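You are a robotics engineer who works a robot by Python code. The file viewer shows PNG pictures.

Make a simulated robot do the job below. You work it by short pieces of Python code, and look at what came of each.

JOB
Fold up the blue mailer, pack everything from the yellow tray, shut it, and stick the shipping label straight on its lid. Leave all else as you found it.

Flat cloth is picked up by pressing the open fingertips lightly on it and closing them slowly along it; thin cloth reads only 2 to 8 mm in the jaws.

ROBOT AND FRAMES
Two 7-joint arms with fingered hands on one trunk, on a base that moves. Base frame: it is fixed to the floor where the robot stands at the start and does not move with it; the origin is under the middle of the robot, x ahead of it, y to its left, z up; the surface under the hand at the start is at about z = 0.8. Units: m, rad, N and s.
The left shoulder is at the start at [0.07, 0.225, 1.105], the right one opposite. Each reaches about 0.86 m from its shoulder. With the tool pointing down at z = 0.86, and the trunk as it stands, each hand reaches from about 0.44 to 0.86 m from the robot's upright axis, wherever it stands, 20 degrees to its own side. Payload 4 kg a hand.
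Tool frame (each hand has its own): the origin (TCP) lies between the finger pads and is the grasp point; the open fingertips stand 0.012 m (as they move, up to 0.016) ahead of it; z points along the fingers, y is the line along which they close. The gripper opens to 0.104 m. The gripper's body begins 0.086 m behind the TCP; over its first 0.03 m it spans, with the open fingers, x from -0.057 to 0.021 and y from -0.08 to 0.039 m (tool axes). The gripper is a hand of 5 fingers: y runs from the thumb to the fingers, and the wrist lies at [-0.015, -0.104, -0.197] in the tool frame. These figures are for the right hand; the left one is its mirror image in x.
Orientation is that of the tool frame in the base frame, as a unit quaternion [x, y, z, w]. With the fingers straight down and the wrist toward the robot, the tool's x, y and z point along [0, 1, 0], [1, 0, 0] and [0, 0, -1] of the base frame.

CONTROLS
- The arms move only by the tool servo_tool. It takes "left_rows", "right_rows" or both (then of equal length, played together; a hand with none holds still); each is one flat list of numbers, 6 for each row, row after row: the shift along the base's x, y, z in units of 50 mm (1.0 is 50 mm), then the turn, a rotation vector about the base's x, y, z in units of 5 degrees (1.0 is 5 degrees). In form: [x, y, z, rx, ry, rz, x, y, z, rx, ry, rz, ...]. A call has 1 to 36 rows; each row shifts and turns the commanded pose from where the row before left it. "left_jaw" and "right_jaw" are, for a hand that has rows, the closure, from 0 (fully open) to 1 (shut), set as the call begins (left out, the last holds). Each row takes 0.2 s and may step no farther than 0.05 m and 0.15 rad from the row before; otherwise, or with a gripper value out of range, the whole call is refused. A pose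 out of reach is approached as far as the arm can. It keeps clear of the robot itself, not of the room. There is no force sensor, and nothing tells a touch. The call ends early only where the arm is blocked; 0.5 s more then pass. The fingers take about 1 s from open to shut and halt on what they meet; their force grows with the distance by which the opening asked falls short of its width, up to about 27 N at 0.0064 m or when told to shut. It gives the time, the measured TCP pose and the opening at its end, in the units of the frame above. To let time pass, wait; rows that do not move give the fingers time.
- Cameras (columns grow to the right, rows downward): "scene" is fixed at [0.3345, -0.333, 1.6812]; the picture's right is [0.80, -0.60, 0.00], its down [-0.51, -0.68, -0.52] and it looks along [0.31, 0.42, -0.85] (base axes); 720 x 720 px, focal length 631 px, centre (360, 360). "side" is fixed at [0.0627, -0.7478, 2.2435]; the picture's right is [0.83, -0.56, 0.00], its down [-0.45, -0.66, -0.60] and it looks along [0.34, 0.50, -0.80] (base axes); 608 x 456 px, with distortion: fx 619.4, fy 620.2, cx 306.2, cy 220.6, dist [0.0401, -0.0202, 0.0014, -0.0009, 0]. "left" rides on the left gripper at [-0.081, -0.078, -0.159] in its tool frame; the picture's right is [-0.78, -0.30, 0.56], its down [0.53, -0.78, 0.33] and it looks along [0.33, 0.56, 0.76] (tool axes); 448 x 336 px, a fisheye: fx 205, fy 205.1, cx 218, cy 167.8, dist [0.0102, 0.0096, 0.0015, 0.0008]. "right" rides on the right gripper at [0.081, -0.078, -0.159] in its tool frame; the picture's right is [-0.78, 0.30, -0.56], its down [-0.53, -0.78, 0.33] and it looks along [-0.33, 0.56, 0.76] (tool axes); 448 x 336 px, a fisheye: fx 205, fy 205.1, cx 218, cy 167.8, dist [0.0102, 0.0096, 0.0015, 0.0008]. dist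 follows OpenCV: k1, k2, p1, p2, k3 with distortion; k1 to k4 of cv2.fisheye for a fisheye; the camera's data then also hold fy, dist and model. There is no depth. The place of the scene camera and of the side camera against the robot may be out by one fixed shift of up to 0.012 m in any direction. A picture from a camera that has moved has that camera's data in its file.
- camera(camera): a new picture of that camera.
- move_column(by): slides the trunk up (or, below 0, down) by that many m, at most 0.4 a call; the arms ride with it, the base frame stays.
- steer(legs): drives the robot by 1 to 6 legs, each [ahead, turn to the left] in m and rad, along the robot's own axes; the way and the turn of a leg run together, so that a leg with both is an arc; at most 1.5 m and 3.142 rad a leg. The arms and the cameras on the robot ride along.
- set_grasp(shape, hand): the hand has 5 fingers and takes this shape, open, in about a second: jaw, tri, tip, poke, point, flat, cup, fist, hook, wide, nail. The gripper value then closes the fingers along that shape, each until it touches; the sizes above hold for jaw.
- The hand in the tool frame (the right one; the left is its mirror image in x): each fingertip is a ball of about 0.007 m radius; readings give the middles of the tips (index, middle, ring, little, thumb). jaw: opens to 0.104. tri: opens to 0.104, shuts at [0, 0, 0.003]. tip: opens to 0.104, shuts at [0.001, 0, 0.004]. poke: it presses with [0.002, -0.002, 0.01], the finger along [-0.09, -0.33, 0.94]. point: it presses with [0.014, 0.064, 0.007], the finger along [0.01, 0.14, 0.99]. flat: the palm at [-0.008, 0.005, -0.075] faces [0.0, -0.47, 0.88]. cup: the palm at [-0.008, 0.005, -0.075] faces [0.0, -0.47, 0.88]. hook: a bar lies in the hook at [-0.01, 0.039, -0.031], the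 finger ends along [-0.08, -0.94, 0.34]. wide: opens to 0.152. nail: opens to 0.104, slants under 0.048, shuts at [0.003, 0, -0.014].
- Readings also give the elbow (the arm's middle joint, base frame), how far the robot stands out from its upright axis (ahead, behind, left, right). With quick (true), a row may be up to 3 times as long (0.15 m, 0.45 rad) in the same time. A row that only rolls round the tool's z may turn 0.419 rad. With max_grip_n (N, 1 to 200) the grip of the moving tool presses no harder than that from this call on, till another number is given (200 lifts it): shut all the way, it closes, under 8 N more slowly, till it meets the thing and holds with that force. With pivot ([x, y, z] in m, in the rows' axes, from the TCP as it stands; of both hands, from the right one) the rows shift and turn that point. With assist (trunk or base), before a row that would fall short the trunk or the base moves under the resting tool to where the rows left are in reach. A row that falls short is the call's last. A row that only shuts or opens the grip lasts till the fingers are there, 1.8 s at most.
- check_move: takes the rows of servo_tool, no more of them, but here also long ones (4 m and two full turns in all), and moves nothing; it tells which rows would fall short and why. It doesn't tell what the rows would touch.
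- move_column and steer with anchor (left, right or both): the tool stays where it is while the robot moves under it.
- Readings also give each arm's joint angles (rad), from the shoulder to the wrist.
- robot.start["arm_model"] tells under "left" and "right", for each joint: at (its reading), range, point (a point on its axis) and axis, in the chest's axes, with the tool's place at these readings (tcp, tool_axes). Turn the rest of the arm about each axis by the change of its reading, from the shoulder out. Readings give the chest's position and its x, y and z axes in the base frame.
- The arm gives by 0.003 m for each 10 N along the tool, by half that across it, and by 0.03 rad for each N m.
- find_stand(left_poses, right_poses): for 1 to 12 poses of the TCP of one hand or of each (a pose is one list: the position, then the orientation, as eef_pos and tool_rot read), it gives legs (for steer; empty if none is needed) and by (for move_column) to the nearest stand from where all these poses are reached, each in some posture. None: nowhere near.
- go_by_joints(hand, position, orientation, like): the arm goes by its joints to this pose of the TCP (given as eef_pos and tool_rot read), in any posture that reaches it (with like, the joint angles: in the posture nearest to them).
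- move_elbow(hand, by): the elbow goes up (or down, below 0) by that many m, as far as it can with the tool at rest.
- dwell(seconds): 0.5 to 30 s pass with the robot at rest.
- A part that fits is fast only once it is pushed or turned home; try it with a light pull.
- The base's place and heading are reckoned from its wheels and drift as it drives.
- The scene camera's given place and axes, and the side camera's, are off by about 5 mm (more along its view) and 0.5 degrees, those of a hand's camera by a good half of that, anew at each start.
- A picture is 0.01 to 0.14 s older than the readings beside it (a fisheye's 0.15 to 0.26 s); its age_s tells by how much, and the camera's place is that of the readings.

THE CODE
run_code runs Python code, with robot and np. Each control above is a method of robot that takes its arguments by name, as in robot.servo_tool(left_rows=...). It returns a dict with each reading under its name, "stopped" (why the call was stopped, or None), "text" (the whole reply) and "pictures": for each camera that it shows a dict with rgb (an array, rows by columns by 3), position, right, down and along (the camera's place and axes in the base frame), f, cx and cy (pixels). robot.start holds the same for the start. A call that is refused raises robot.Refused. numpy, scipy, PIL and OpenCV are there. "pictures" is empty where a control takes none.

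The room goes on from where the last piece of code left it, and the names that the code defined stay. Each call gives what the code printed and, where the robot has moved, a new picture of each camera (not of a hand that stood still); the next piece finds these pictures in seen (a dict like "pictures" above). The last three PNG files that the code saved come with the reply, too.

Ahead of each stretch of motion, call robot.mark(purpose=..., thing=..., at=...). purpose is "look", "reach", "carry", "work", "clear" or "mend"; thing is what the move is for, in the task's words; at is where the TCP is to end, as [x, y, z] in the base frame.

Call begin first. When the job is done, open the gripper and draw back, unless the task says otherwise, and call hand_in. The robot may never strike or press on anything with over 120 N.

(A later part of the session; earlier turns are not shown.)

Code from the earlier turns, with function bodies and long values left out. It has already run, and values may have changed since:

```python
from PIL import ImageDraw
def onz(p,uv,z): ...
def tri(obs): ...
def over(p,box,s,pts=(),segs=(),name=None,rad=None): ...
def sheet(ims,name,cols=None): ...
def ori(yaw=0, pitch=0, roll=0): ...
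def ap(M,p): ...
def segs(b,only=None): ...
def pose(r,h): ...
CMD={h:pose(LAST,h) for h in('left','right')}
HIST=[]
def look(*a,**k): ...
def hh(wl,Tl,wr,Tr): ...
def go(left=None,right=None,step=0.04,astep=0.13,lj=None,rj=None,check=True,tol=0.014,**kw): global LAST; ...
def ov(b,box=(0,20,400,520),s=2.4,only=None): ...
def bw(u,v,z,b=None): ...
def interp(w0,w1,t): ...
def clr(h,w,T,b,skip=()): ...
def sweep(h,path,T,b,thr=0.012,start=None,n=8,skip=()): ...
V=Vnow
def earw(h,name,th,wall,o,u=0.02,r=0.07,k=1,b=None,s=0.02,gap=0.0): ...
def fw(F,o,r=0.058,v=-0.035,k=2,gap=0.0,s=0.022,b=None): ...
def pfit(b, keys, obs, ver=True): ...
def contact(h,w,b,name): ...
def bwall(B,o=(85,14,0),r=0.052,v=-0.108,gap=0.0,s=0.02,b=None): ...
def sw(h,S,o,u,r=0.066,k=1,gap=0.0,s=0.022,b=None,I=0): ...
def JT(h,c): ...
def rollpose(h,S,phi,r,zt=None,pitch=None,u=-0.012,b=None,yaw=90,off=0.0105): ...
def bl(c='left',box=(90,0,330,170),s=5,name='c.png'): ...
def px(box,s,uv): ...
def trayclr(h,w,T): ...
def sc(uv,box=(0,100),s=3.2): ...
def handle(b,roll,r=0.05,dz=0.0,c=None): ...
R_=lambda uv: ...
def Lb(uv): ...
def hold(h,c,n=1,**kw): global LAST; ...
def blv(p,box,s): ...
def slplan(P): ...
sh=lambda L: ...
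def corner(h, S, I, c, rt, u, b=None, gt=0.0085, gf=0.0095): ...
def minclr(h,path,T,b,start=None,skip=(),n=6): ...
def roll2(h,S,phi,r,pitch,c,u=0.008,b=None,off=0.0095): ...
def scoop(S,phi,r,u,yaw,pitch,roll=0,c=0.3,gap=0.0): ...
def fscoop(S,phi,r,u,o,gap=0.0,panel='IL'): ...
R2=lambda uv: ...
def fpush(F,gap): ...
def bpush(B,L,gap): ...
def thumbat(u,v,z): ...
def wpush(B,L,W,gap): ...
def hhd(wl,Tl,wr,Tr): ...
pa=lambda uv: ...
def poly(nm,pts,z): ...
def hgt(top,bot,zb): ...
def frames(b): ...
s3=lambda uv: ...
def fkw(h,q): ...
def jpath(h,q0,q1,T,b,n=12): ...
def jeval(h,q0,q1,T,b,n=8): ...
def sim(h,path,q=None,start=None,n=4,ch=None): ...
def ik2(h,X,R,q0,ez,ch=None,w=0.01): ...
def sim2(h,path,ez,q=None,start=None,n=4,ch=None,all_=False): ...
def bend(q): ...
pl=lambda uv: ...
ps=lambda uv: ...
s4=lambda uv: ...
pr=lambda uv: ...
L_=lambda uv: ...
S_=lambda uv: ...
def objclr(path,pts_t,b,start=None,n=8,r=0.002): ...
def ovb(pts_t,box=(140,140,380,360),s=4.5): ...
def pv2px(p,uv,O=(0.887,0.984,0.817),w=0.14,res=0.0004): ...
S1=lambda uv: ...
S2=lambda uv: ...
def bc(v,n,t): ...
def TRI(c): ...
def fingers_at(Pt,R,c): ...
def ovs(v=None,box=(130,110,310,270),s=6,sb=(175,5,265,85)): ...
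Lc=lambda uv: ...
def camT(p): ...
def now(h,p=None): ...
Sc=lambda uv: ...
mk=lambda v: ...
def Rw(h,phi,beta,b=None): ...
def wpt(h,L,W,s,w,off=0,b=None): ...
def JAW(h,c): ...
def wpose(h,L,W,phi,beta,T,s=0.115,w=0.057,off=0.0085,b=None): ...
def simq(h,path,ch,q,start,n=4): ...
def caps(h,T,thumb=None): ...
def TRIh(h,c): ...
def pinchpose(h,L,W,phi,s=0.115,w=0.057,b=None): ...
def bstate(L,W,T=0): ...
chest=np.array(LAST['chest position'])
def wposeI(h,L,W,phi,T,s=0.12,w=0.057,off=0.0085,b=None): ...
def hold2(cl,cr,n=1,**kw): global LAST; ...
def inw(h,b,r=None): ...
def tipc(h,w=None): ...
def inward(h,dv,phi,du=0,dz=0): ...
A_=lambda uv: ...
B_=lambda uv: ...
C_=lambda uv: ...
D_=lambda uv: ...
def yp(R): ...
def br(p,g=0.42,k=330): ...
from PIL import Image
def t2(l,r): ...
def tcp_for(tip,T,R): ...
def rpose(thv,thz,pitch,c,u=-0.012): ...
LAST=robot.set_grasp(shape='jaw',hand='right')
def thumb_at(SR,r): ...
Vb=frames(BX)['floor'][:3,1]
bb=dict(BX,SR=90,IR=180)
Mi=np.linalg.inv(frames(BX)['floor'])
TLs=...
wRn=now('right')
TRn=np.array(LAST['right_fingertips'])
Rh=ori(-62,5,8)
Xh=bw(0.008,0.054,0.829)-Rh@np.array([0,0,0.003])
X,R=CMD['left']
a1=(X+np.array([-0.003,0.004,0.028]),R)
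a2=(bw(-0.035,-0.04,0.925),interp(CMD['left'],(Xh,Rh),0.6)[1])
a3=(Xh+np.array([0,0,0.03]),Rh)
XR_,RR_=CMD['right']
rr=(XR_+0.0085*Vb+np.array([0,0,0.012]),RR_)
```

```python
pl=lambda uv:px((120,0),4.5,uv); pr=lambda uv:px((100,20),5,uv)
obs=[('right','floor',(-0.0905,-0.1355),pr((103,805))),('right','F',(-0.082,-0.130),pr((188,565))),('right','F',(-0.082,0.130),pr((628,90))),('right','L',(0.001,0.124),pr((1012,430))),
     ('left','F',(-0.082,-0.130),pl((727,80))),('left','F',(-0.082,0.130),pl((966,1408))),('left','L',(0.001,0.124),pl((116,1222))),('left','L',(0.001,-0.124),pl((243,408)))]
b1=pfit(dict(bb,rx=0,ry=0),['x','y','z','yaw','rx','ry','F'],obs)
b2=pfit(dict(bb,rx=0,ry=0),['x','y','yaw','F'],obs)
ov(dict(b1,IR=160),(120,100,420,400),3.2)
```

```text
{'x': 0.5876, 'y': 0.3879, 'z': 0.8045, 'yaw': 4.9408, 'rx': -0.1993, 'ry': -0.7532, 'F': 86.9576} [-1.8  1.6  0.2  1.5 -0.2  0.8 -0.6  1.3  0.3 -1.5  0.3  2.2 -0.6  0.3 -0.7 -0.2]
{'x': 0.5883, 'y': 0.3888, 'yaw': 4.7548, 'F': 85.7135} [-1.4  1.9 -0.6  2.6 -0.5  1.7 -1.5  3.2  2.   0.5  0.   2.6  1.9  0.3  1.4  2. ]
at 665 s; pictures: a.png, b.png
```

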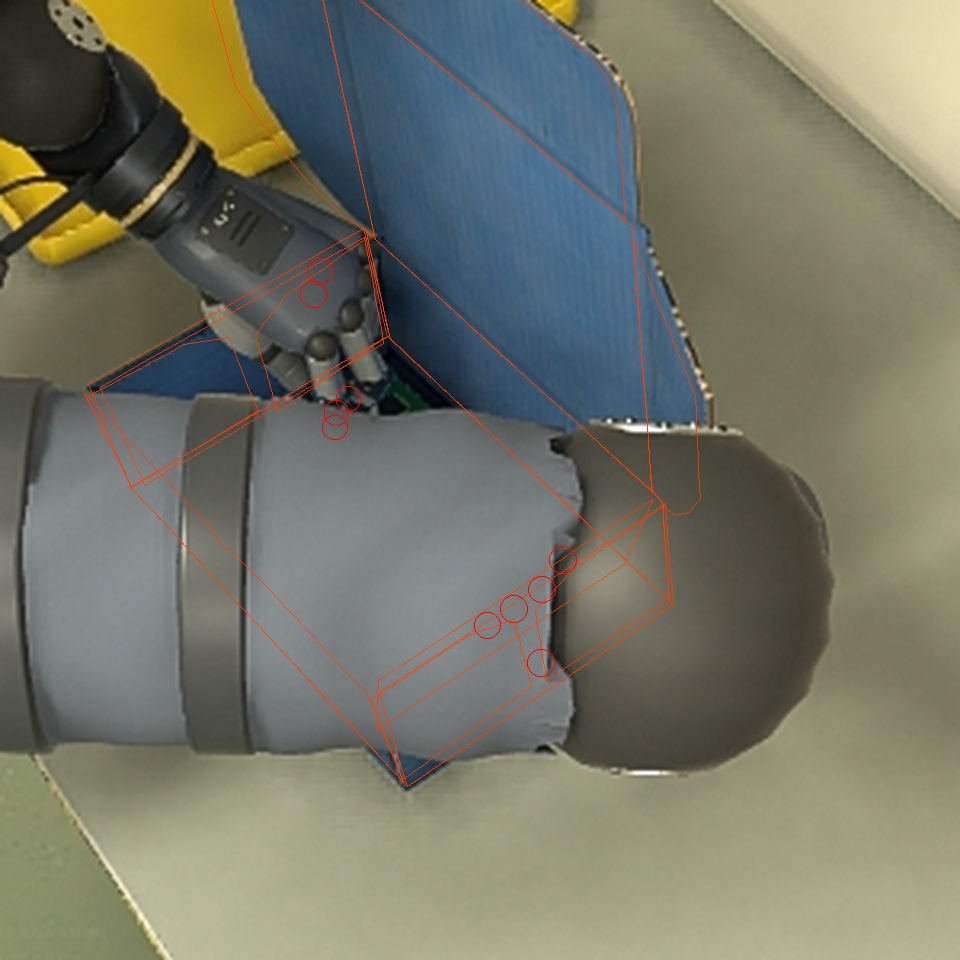

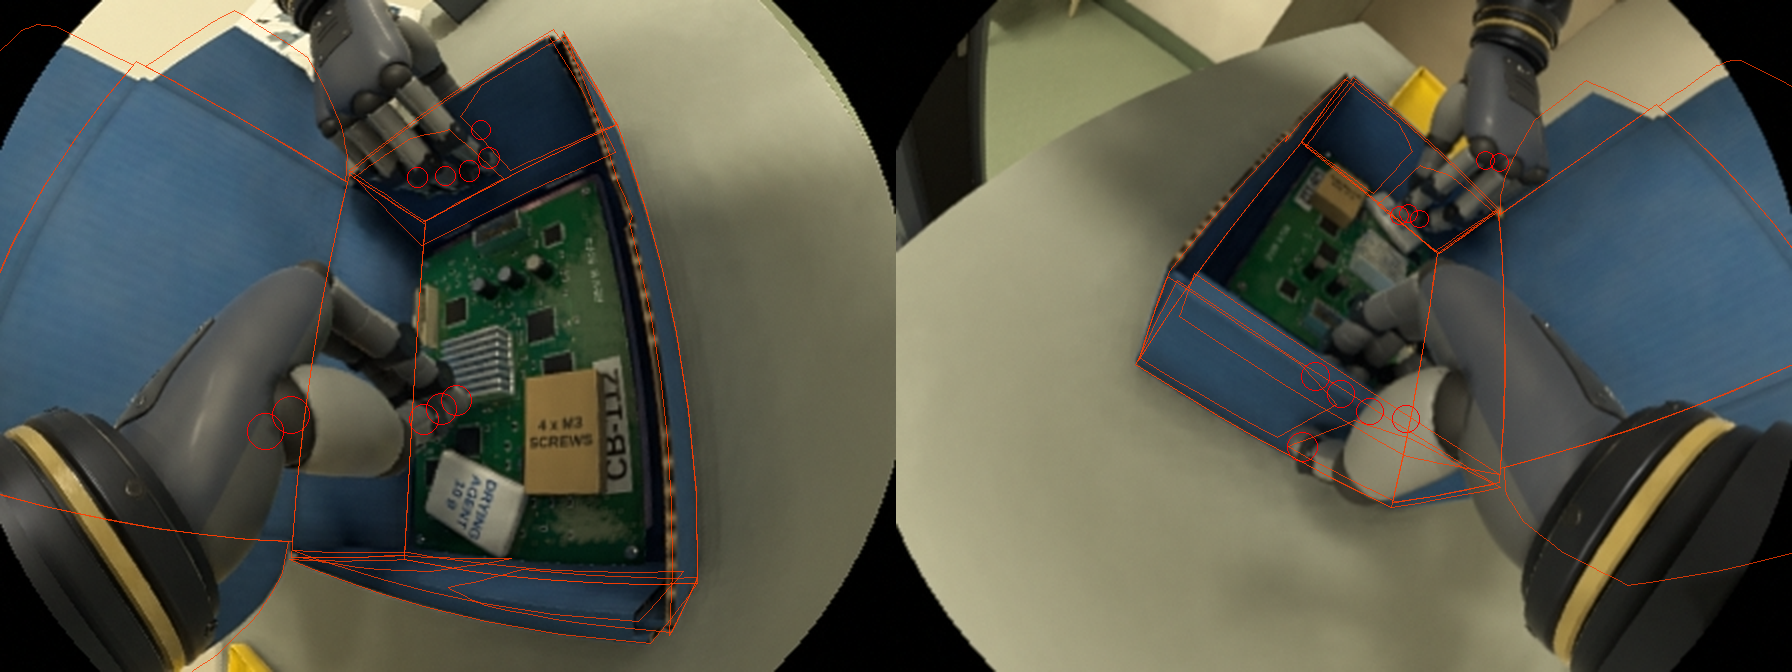

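```python
for i in range(84,100):
    r=HIST[i][0]; print(i,r['time_s'],*[(r[h+'_eef_pos'],np.round(yp(pose(r,h)[1]),0).tolist(),r[h+'_finger_gap']) for h in('left','right')],np.array(r['left_fingertips'])[[1,4],1])
ims=[]
for i in range(91,99):
    p=HIST[i][1]['right']; I=Image.fromarray(br(p,0.5,310)['rgb']); ImageDraw.Draw(I).text((5,5),str(i),fill=(255,0,0)); ims.append(I)
sheet(ims,'a.png',4)
```

```text
84 380.8 ([0.429, 0.5554, 0.8964], [-93.0, 28.0, 0.0], 0.073) ([0.3601, 0.3966, 0.872], [45.0, 0.0, 0.0], 0.0947) [ 0.0428 -0.0449]
85 392.9 ([0.4286, 0.555, 0.8962], [-93.0, 28.0, 0.0], 0.0728) ([0.521, 0.234, 0.9961], [84.0, 45.0, -0.0], 0.0) [ 0.0447 -0.0449]
86 392.9 ([0.4286, 0.555, 0.8962], [-93.0, 28.0, 0.0], 0.0728) ([0.521, 0.234, 0.9961], [84.0, 45.0, -0.0], 0.0) [ 0.0447 -0.0449]
87 394.3 ([0.4319, 0.5327, 0.8622], [-92.0, 4.0, 0.0], 0.073) ([0.5196, 0.2349, 0.9958], [84.0, 45.0, -0.0], 0.0) [ 0.0447 -0.0449]
88 402.5 ([0.4307, 0.5522, 0.8359], [-92.0, 4.0, -0.0], 0.0492) ([0.5198, 0.2351, 0.9957], [84.0, 45.0, -0.0], 0.0) [ 0.0396 -0.0203]
89 410.4 ([0.4275, 0.5537, 0.8371], [-92.0, 4.0, -0.0], 0.0259) ([0.5199, 0.2354, 0.9956], [84.0, 45.0, -0.0], 0.0) [ 0.0253 -0.0103]
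90 415.8 ([0.4274, 0.5536, 0.837], [-92.0, 4.0, -0.0], 0.0262) ([0.52, 0.2354, 0.9956], [84.0, 45.0, -0.0], 0.0) [ 0.0253 -0.0095]
91 422.0 ([0.4274, 0.5538, 0.8371], [-92.0, 4.0, -0.0], 0.0252) ([0.5205, 0.2342, 0.9962], [84.0, 45.0, -0.0], 0.0) [ 0.0242 -0.0094]
92 429.2 ([0.4273, 0.5535, 0.8371], [-92.0, 4.0, -0.0], 0.0162) ([0.5206, 0.2342, 0.9962], [84.0, 45.0, -0.0], 0.0) [ 0.0169 -0.0021]
93 439.8 ([0.4272, 0.5538, 0.8371], [-92.0, 3.0, -0.0], 0.0145) ([0.3688, 0.5394, 0.9045], [110.0, 12.0, -11.0], 0.0) [ 0.0159 -0.0021]
94 446.6 ([0.4272, 0.5534, 0.8369], [-92.0, 3.0, 0.0], 0.0101) ([0.3728, 0.5407, 0.8979], [110.0, 13.0, -11.0], 0.0) [ 0.0179 -0.0038]
95 450.4 ([0.4301, 0.5542, 0.836], [-92.0, 4.0, 0.0], 0.0218) ([0.3706, 0.5405, 0.9053], [110.0, 12.0, -11.0], 0.0) [ 0.0172 -0.0177]
96 451.8 ([0.4309, 0.5493, 0.84], [-92.0, 4.0, 0.0], 0.0433) ([0.371, 0.5408, 0.9053], [110.0, 12.0, -11.0], 0.0) [ 0.0282 -0.0297]
97 454.5 ([0.4316, 0.5465, 0.8396], [-92.0, 4.0, -0.0], 0.0028) ([0.3711, 0.5409, 0.9052], [110.0, 12.0, -11.0], 0.0) [ 0.0072 -0.0109]
98 456.6 ([0.6027, 0.5399, 0.8402], [-92.0, 3.0, 0.0], 0.0024) ([0.5445, 0.5318, 0.9061], [110.0, 12.0, -11.0], 0.0) [ 0.0061 -0.0112]
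99 466.9 ([0.6029, 0.5398, 0.8401], [-92.0, 3.0, 0.0], 0.0023) ([0.6399, 0.2285, 0.8951], [95.0, 54.0, 0.0], 0.0638) [ 0.0061 -0.0119]
at 665 s; pictures: a.png
```

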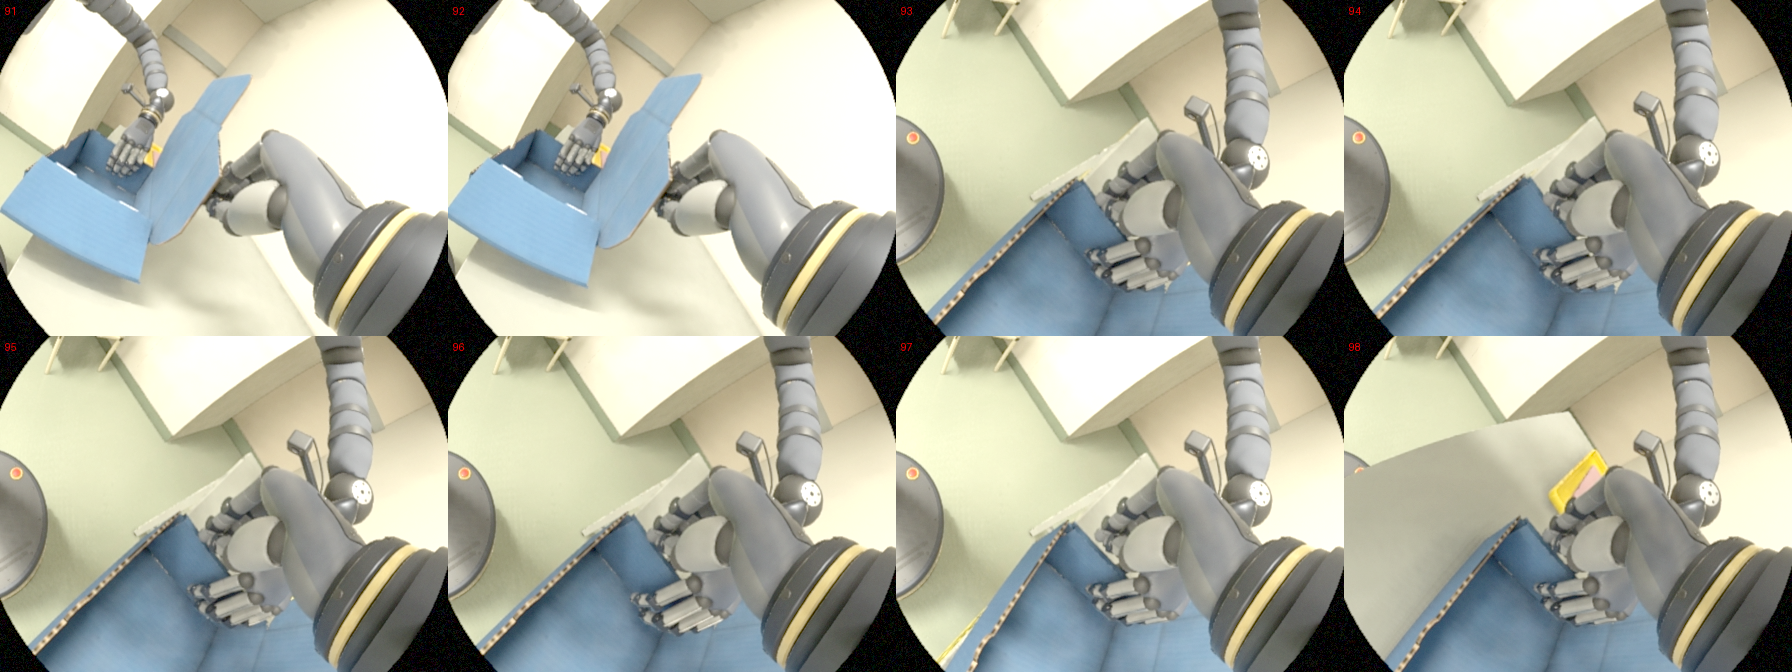

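```python
BX=dict(b2,rx=0,ry=0); bb=dict(BX); Mi=np.linalg.inv(frames(BX)['floor']); Vb=frames(BX)['floor'][:3,1]; Ub=frames(BX)['floor'][:3,0]
X,R=CMD['right']
R2=ori(90+BX['yaw'],2)
w1=(X+np.array([0,0,-0.027])-0.002*Vb,R2); w2=(X+np.array([0,0,-0.0255])-0.009*Vb,R2)
sweep('right',[w1,w2],JAW('right',0.9),BX,0.015); sim('right',[w1,w2])
robot.mark(purpose='mend',thing='right side wall of the blue mailer',at=[float(x) for x in w2[0]])
go(right=[w1],step=0.009,max_grip_n=8)
go(right=[w2],step=0.003,rj=1.0,max_grip_n=18,check=False)
hold('right',1.0,1)
look(bb); over(br(V['left'],0.5,310),(190,0,320,140),9,np.zeros((0,3)),[],'a.png'); over(br(V['right'],0.6,290),(100,20,360,280),4,np.zeros((0,3)),segs(bb,['F','B','floor','L']),'c.png')
```

```text
r 0 [0.591 0.259 0.826] floor:f1 14i@1.0 | EFR:tht 1o@0.1 | EBR:f1 6i@1.0 | SR:tht -2o@0.1 | IR:f0 3o@1.0
r 1 [0.592 0.252 0.828] floor:f1 14i@0.1 | EFR:f0 -1i@1.0 | EBR:f1 -1i@1.0 | SR:tht 1o@0.1 | IR:f0 -4o@1.0
[0.591 0.259 0.826] [ 1.42  0.53 -2.34  1.54 -0.52  0.36  1.49] 0.0 el [ 0.5  -0.02  1.25]
[0.592 0.252 0.828] [ 1.42  0.55 -2.33  1.55 -0.52  0.38  1.48] 0.0 el [ 0.5  -0.03  1.25]
4 rows: every row is in reach
right t 665.9 pos [0.5927 0.2589 0.8235] err mm [ 1.2 -0.1 -2.9] deg [-0.1  0.   0.1] gap 0.0307 q [1.405, 0.527, -2.328, 1.527, -0.517, 0.372, 1.484] el [0.5036, -0.0252, 1.2501]
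right t 667.0 pos [0.5929 0.2529 0.8255] err mm [ 0.8  0.9 -2.4] deg [0.2 0.  0.1] gap 0.022 q [1.41, 0.543, -2.328, 1.531, -0.518, 0.382, 1.475] el [0.5019, -0.0253, 1.25]
t 668.7 None [0.5924, 0.2526, 0.8254] 0.0156 [[0.0062, 0.0144, 0.003], [-0.0115, 0.0172, 0.0034], [-0.028, 0.0161, -0.0007], [-0.043, 0.0158, -0.0132], [0.0005, -0.0048, -0.0005]]
at 669 s; pictures: scene, right, side, b.png, a.png, c.png
```

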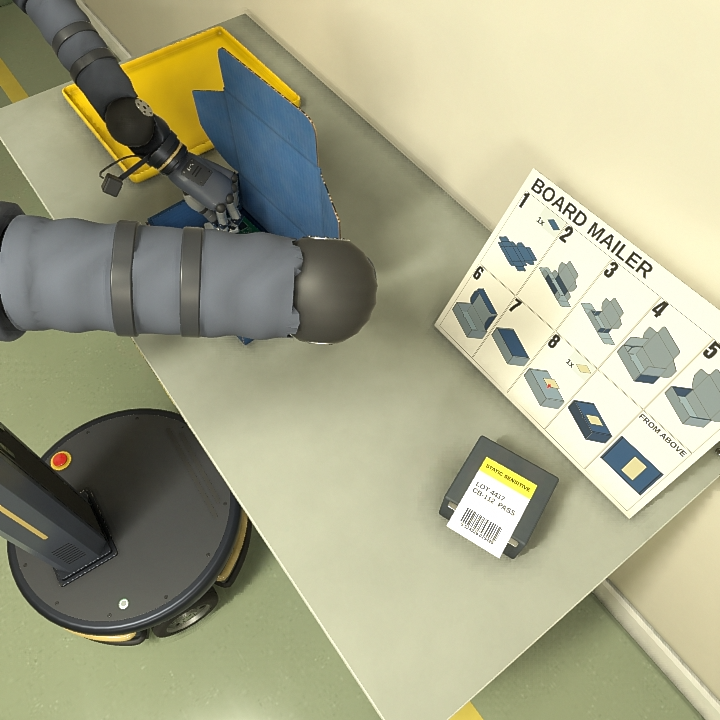

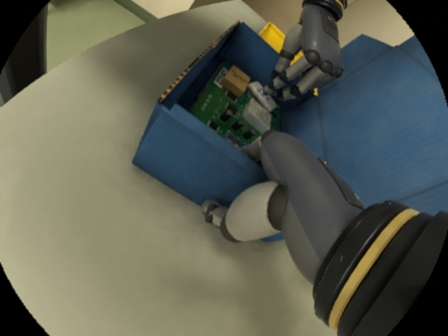

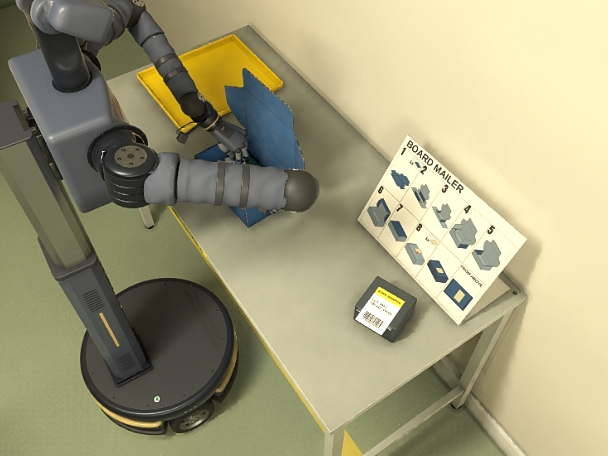

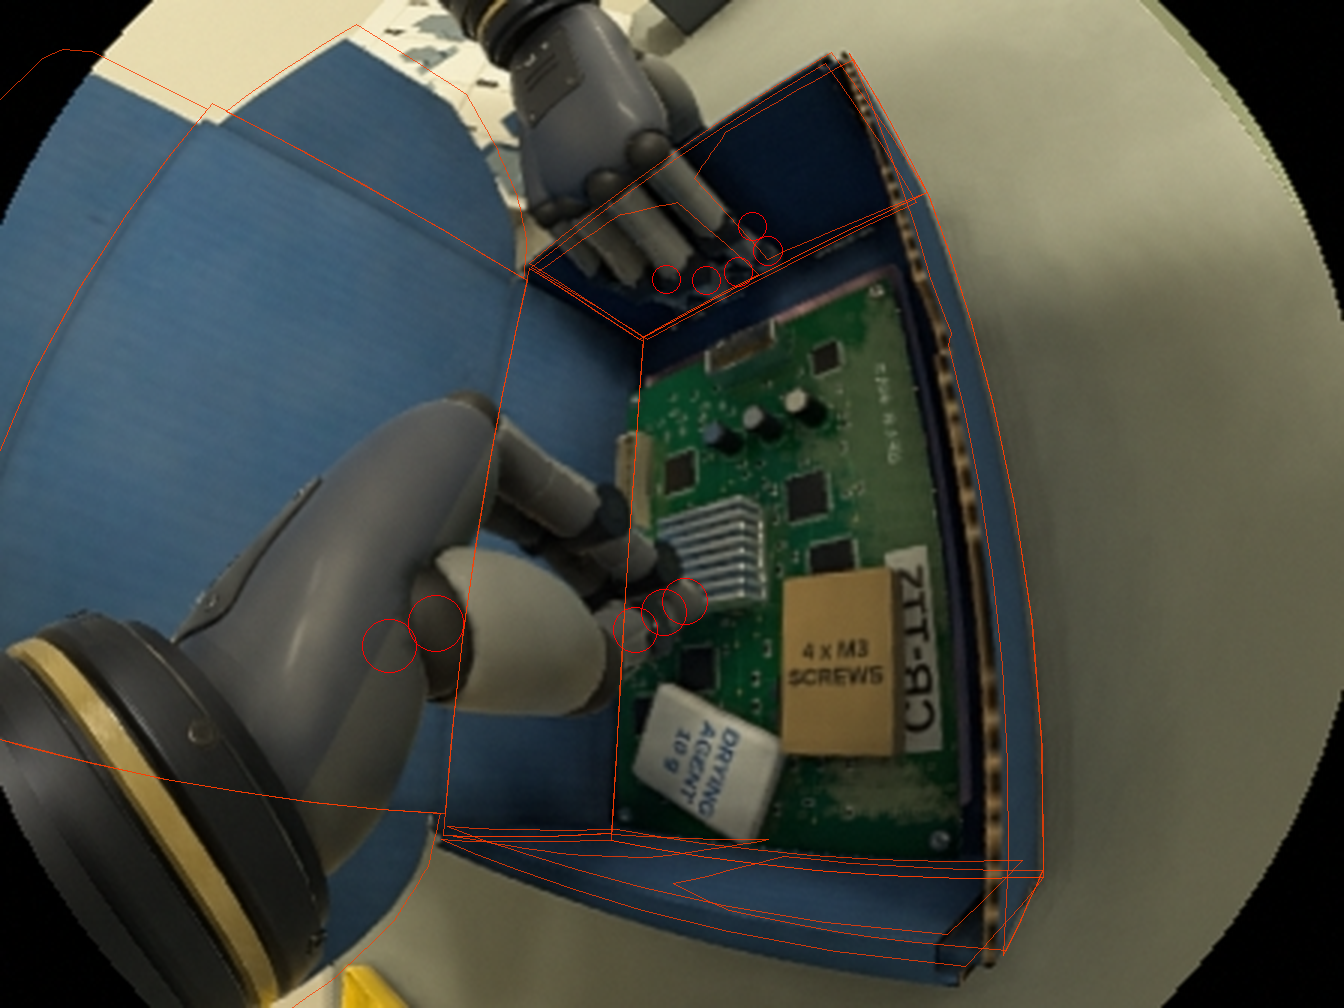

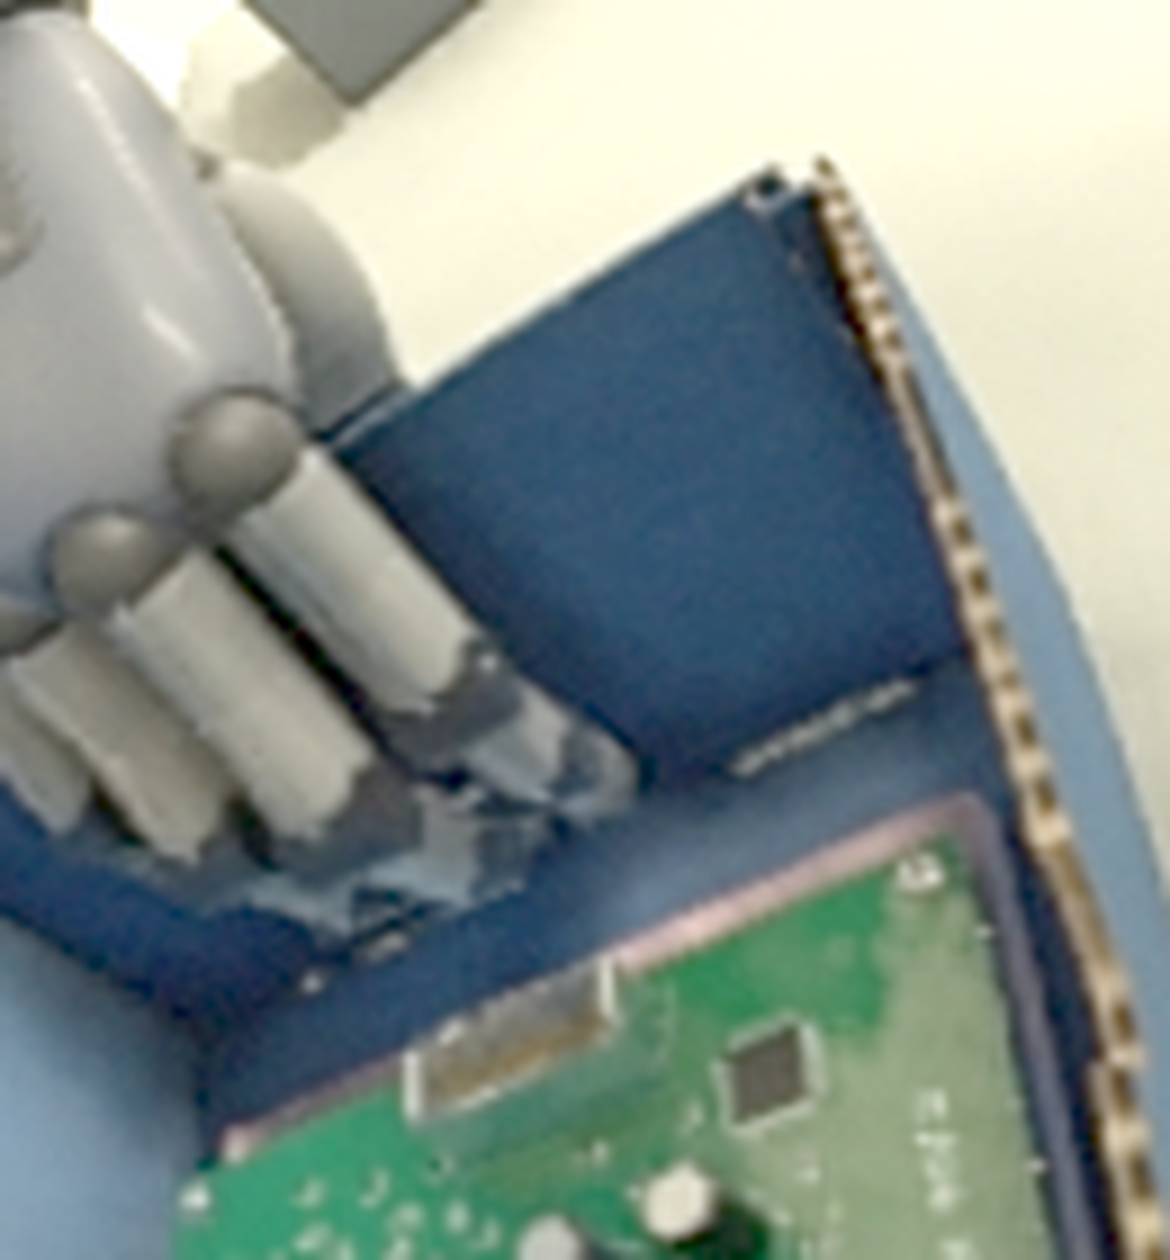

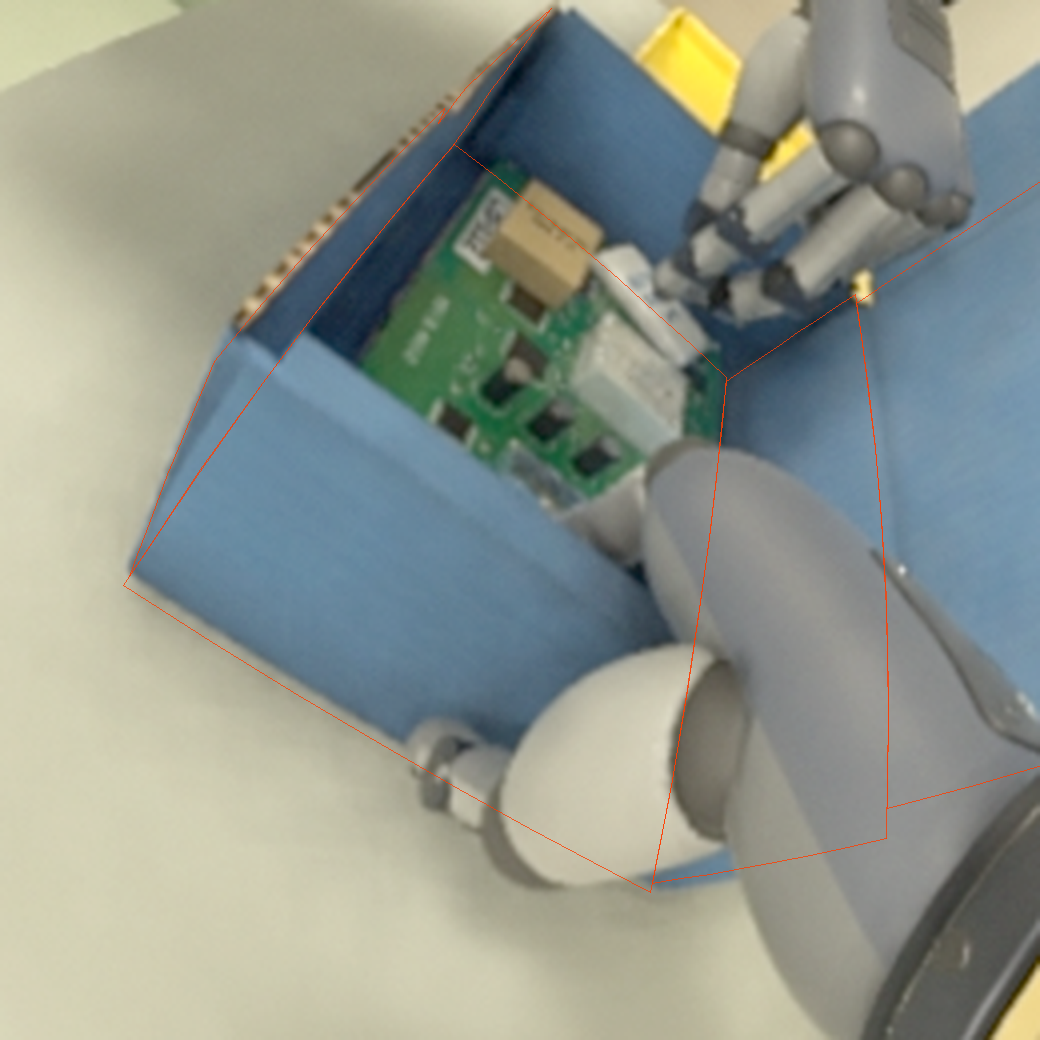

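```python
print([np.round(ap(Mi,onz(V['left'],px((190,0),9,uv),0.803)),4) for uv in [(735,778),(915,692),(310,990)]])
hold('right',1.0,2,max_grip_n=200)
look(bb)
ims=[Image.fromarray(br(p,0.45,330)['rgb']).crop((215,0,315,120)).resize((900,1080),Image.BICUBIC) for p in (HIST[-2][1]['left'],V['left'])]
sheet(ims,'a.png'); over(br(V['right'],0.6,290),(100,20,360,280),4,np.zeros((0,3)),segs(bb,['F','B','floor','L']),'c.png')
```

```text
[array([-0.0273, -0.124 ,  0.002 ]), array([-0.0603, -0.1239,  0.002 ]), array([ 0.0639, -0.1256,  0.002 ])]
t 669.3 None [0.5926, 0.2527, 0.826] 0.0137 [[0.0062, 0.0144, 0.003], [-0.0111, 0.0146, 0.0024], [-0.0273, 0.0163, -0.0015], [-0.0415, 0.016, -0.0117], [0.002, -0.0023, 0.0005]]
at 669 s; pictures: scene, side, b.png, a.png, c.png
```

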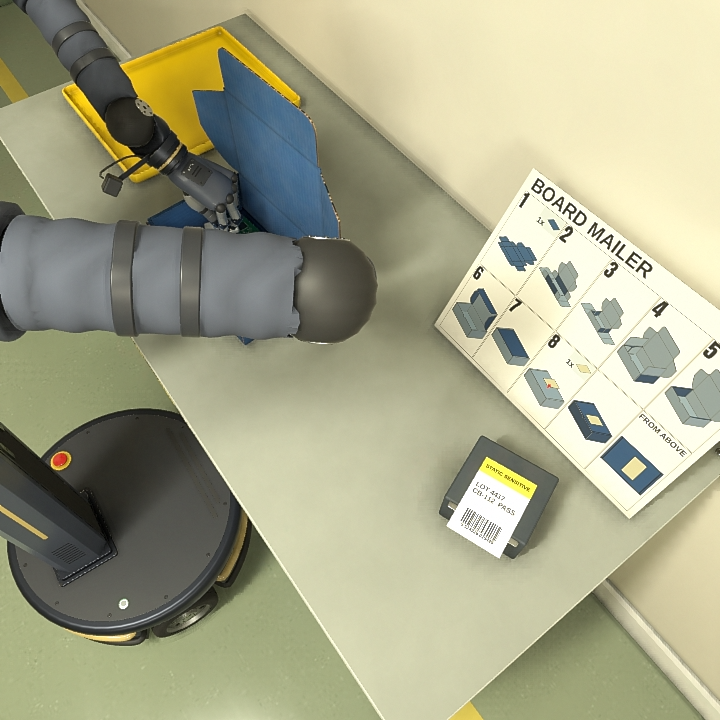

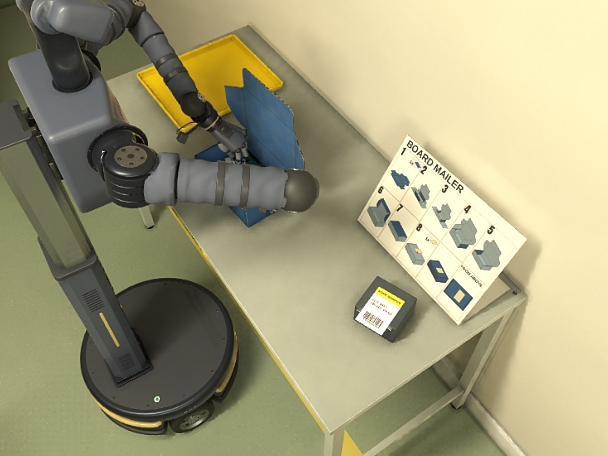

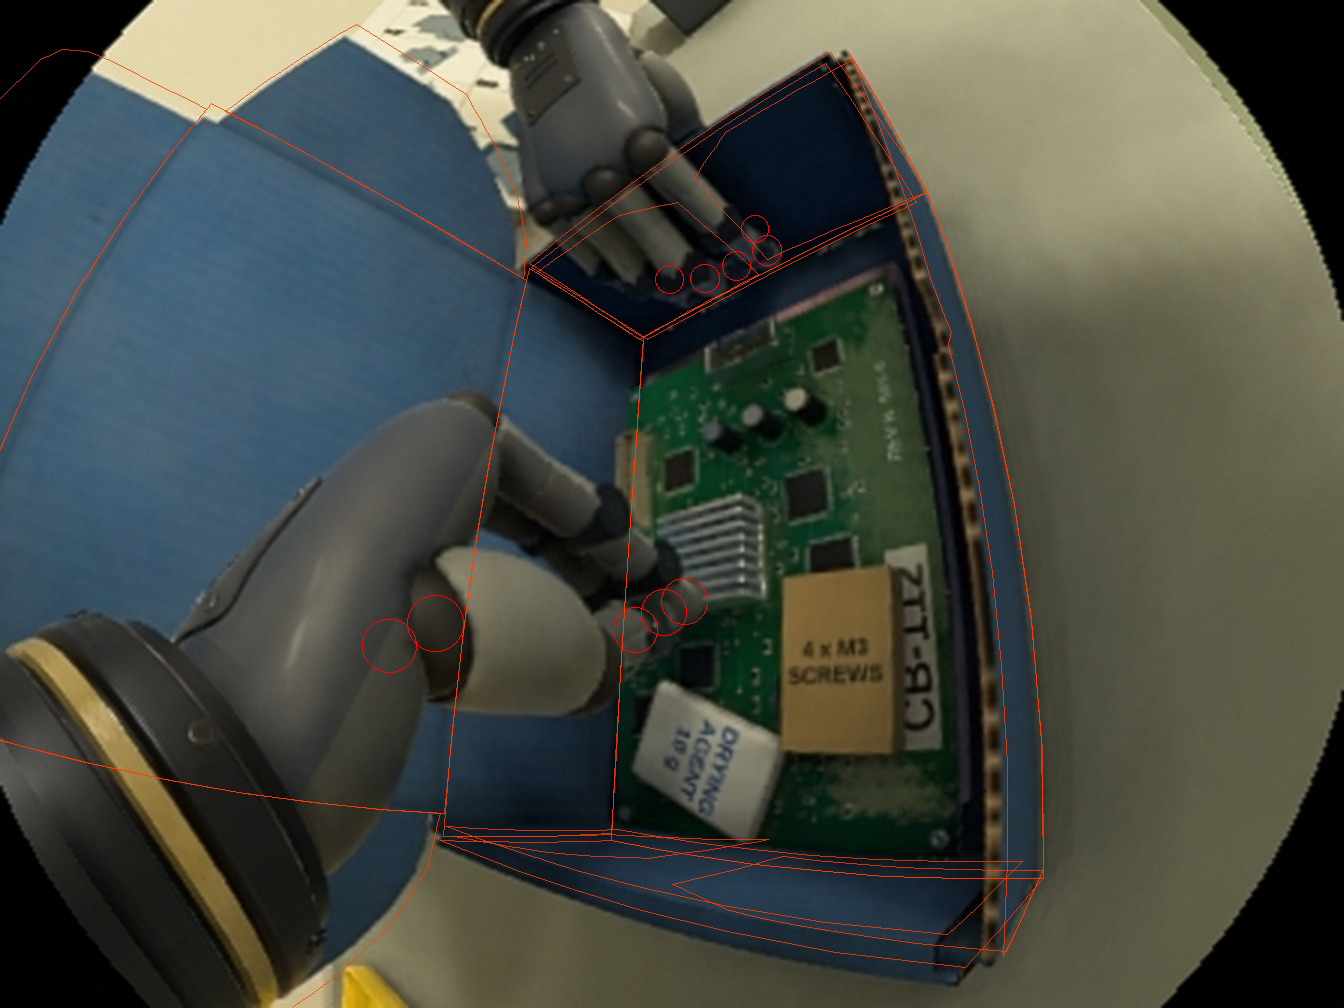

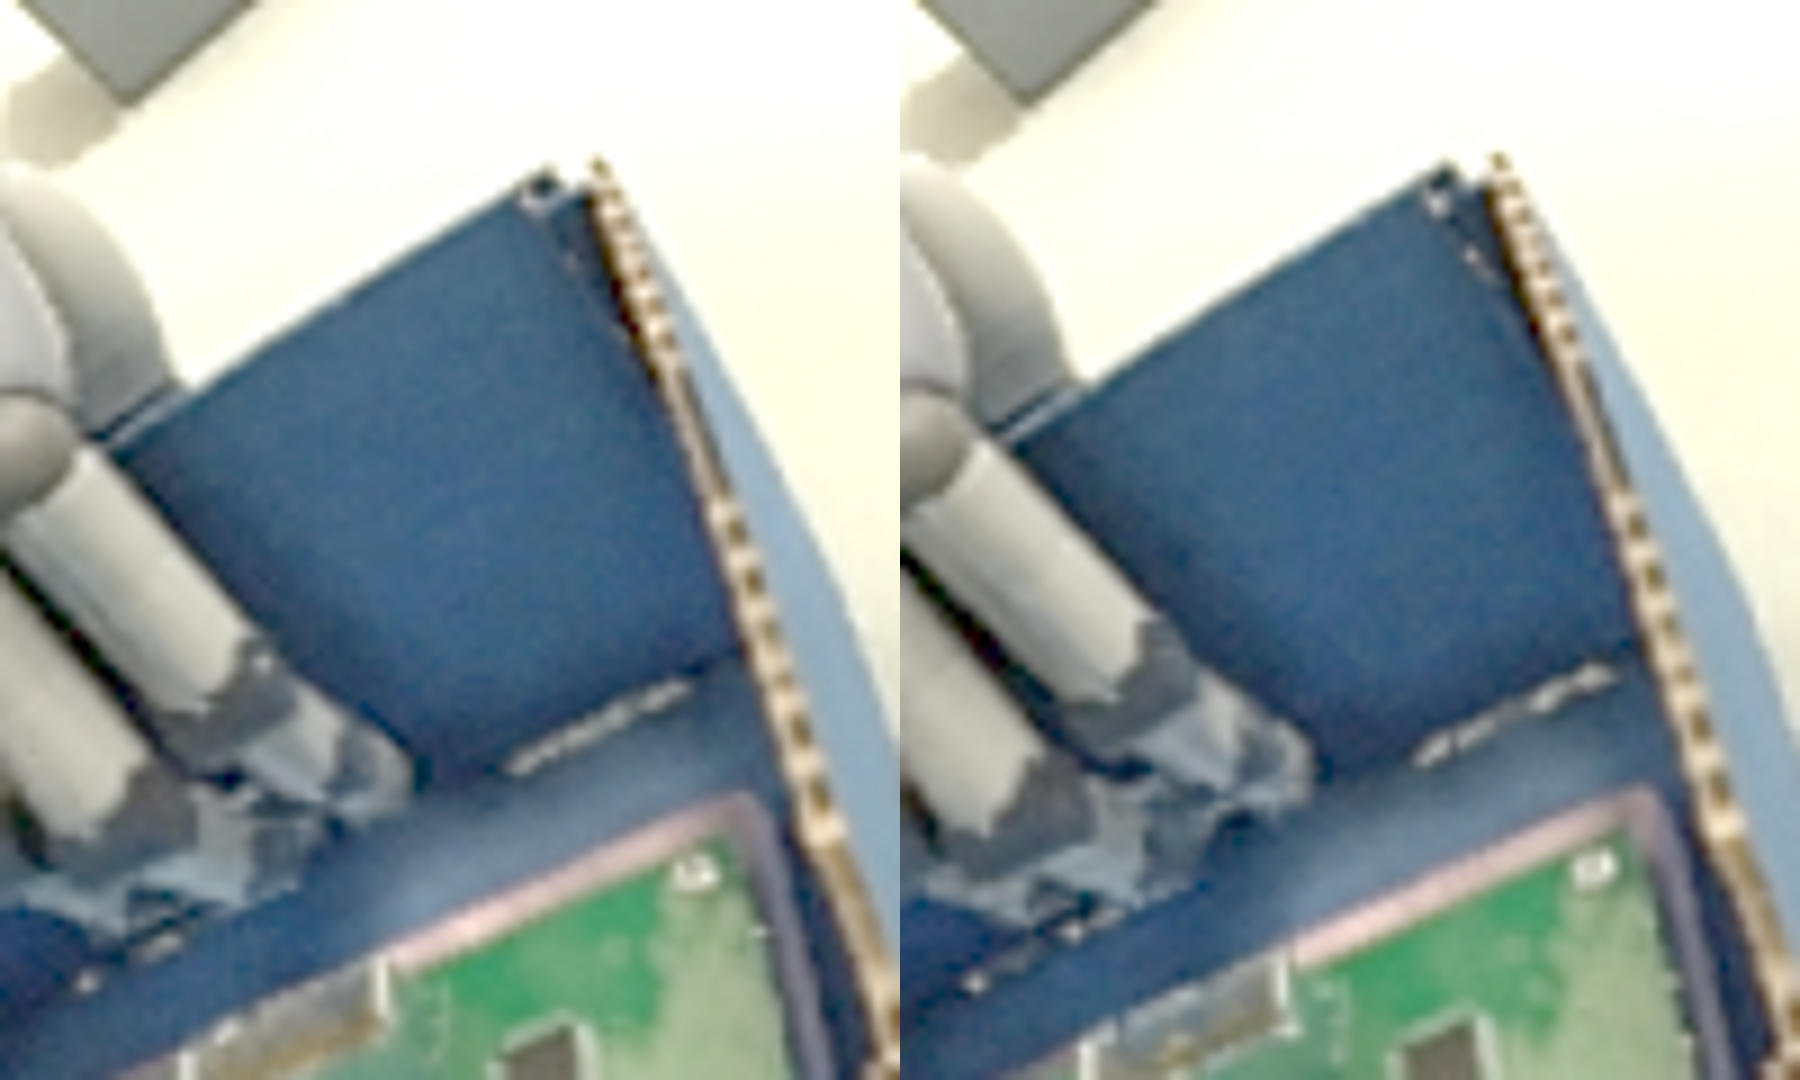

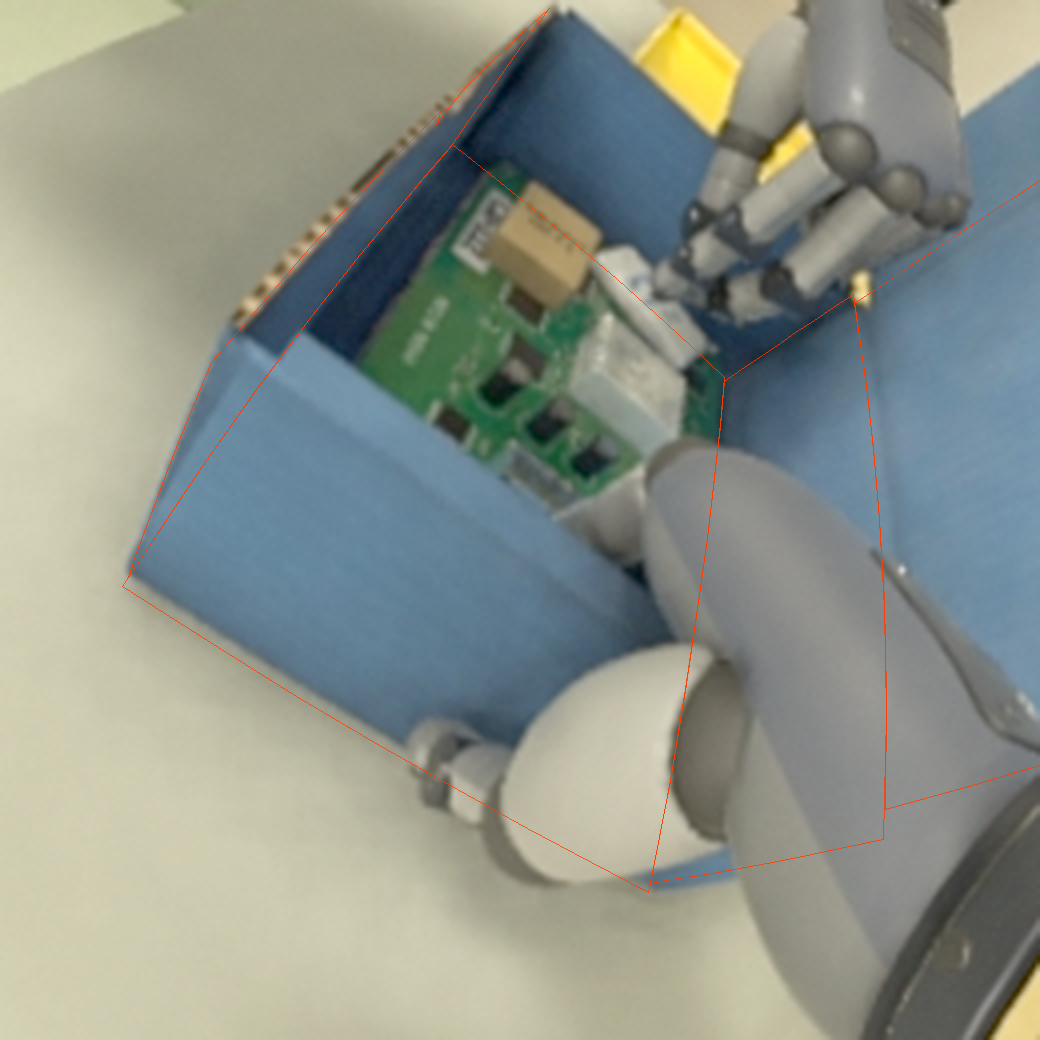

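```python
wRn=now('right'); TRn=np.array(LAST['right_fingertips'])
print([np.round(ap(Mi,wRn[0]+wRn[1]@TRn[k]),4).tolist() for k in (0,1,2,4)])
X,e=tri([(V['left'],px((215,0),9,(1422-900,190))),(V['right'],px((100,20),4,(305,328)))]); print(np.round(ap(Mi,X),4),e)
TLg=TRIh('left',0.97)
for yaw,pit,rol in [(-85,8,12),(-85,12,16),(-80,12,18),(-95,12,12),(-75,10,20)]:
    R=ori(yaw,pit,rol); X=bw(-0.066,-0.1255,0.894)-R@np.array([-0.003,0,0.004])
    mid=(bw(-0.04,-0.03,0.925),interp(CMD['left'],(X,R),0.6)[1])
    o=simq('left',[mid,(X,R)],chest,LAST['left_joint angles'],CMD['left'],6)[-1]
    print((yaw,pit,rol),hh((X,R),TLg,wRn,TRn),np.round(o[0],2),round(o[1]*1e3,1),np.round(o[2],2),[np.round(ap(Mi,X+R@TLg[k]),3).tolist() for k in (0,1,4)])
```

```text
[[-0.0137, -0.1211, 0.0235], [0.0036, -0.1209, 0.024], [0.0198, -0.1193, 0.0279], [-0.0095, -0.1379, 0.0253]]
[-0.0861 -0.1207  0.0898] [array([ 0.4922, -0.2685]), array([0.832, 0.426])]
(-85, 8, 12) f2-palm 17 [ 1.32  0.29 -2.09  1.91  0.28 -0.56  0.86] 0.0 [0.56 0.66 1.22] [[-0.072, -0.134, 0.093], [-0.055, -0.134, 0.096], [-0.063, -0.117, 0.093]]
(-85, 12, 16) f1-palm 21 [ 1.23  0.34 -2.05  1.94  0.1  -0.57  0.86] 0.0 [0.55 0.68 1.2 ] [[-0.072, -0.134, 0.093], [-0.056, -0.134, 0.097], [-0.063, -0.117, 0.093]]
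(-80, 12, 18) f1-palm 20 [ 1.18  0.34 -2.02  1.97  0.04 -0.71  0.9 ] 0.0 [0.54 0.67 1.18] [[-0.071, -0.134, 0.093], [-0.055, -0.133, 0.098], [-0.064, -0.117, 0.093]]
(-95, 12, 12) f2-palm 19 [ 1.37  0.31 -2.16  1.85  0.24 -0.28  0.81] 0.0 [0.56 0.66 1.24] [[-0.074, -0.133, 0.094], [-0.057, -0.136, 0.097], [-0.061, -0.118, 0.092]]
(-75, 10, 20) f1-palm 19 [ 1.16  0.29 -2.01  1.98  0.04 -0.88  0.93] 0.0 [0.54 0.66 1.17] [[-0.071, -0.135, 0.092], [-0.055, -0.132, 0.098], [-0.064, -0.117, 0.093]]
at 669 s; pictures: none, as the robot has not moved
```

```python
TLs=np.array(LAST['left_fingertips']); print(TLs)
Rp=ori(-85,8,9); Xp=bw(-0.070,-0.1235,0.8975)-Rp@TLs[0]
print([np.round(ap(Mi,Xp+Rp@TLs[k]),4).tolist() for k in (0,1,4)],hh((Xp,Rp),TLs,wRn,TRn))
X,R=CMD['left']
a1=(bw(-0.03,0.02,0.905),interp(CMD['left'],(Xp,Rp),0.4)[1]); a2=(Xp+np.array([0,0,0.012])+0.02*Vb-0.003*Ub,Rp); a3=(Xp+np.array([0,0,0.007]),Rp)
sweep('left',[a1,a2,a3],TLs,BX,0.012); sim('left',[a1,a2,a3])
print([hh(interp(a1,a2,t),TLs,wRn,TRn) for t in (0,.25,.5,.75,1)])
robot.mark(purpose='mend',thing='top of the right side wall',at=[float(x) for x in Xp])
go(left=[a1,a2,a3],step=0.04)
look(bb)
Xn,Rn=now('left'); T=np.array(LAST['left_fingertips'])
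print([np.round(ap(Mi,Xn+Rn@T[k]),4).tolist() for k in (0,1,4)])
bl('left',(190,150,330,260),9,'a.png'); bl('right',(130,80,270,200),9,'b.png')
```

```text
[[-0.0081  0.0018  0.0042]
 [ 0.01    0.0007  0.0015]
 [ 0.0245 -0.0041 -0.0655]
 [ 0.0373 -0.0055 -0.0711]
 [-0.0015  0.0008  0.0014]]
[[-0.07, -0.1235, 0.0965], [-0.0525, -0.122, 0.1018], [-0.0639, -0.1221, 0.1001]] f1-palm 16
l 0 [0.557 0.406 0.905] 
l 1 [0.531 0.283 0.915] 
l 2 [0.536 0.263 0.91 ] IR:f0 12o@1.0
[0.557 0.406 0.905] [ 1.35  0.73 -2.14  2.12  0.22 -0.53  0.9 ] 0.0 el [0.5  0.79 1.24]
[0.531 0.283 0.915] [ 1.39  0.36 -2.12  1.98  0.34 -0.5   0.87] 0.0 el [0.56 0.68 1.24]
[0.536 0.263 0.91 ] [ 1.38  0.3  -2.11  1.92  0.36 -0.5   0.87] 0.0 el [0.56 0.66 1.24]
['f1-palm 82', 'f1-palm 57', 'f1-palm 38', 'f1-palm 27', 'f1-palm 21']
7 rows: every row is in reach
left t 671.3 pos [0.5359 0.2665 0.9063] err mm [-0.1  3.6 -3.3] deg [ 0.2 -0.2  0.3] gap 0.0001 q [1.375, 0.312, -2.108, 1.937, 0.354, -0.513, 0.867] el [0.5604, 0.6644, 1.2355]
[[-0.0709, -0.1189, 0.1011], [-0.0535, -0.1173, 0.1065], [-0.0648, -0.1175, 0.1048]]
at 671 s; pictures: scene, left, side, c.png, a.png, b.png
```

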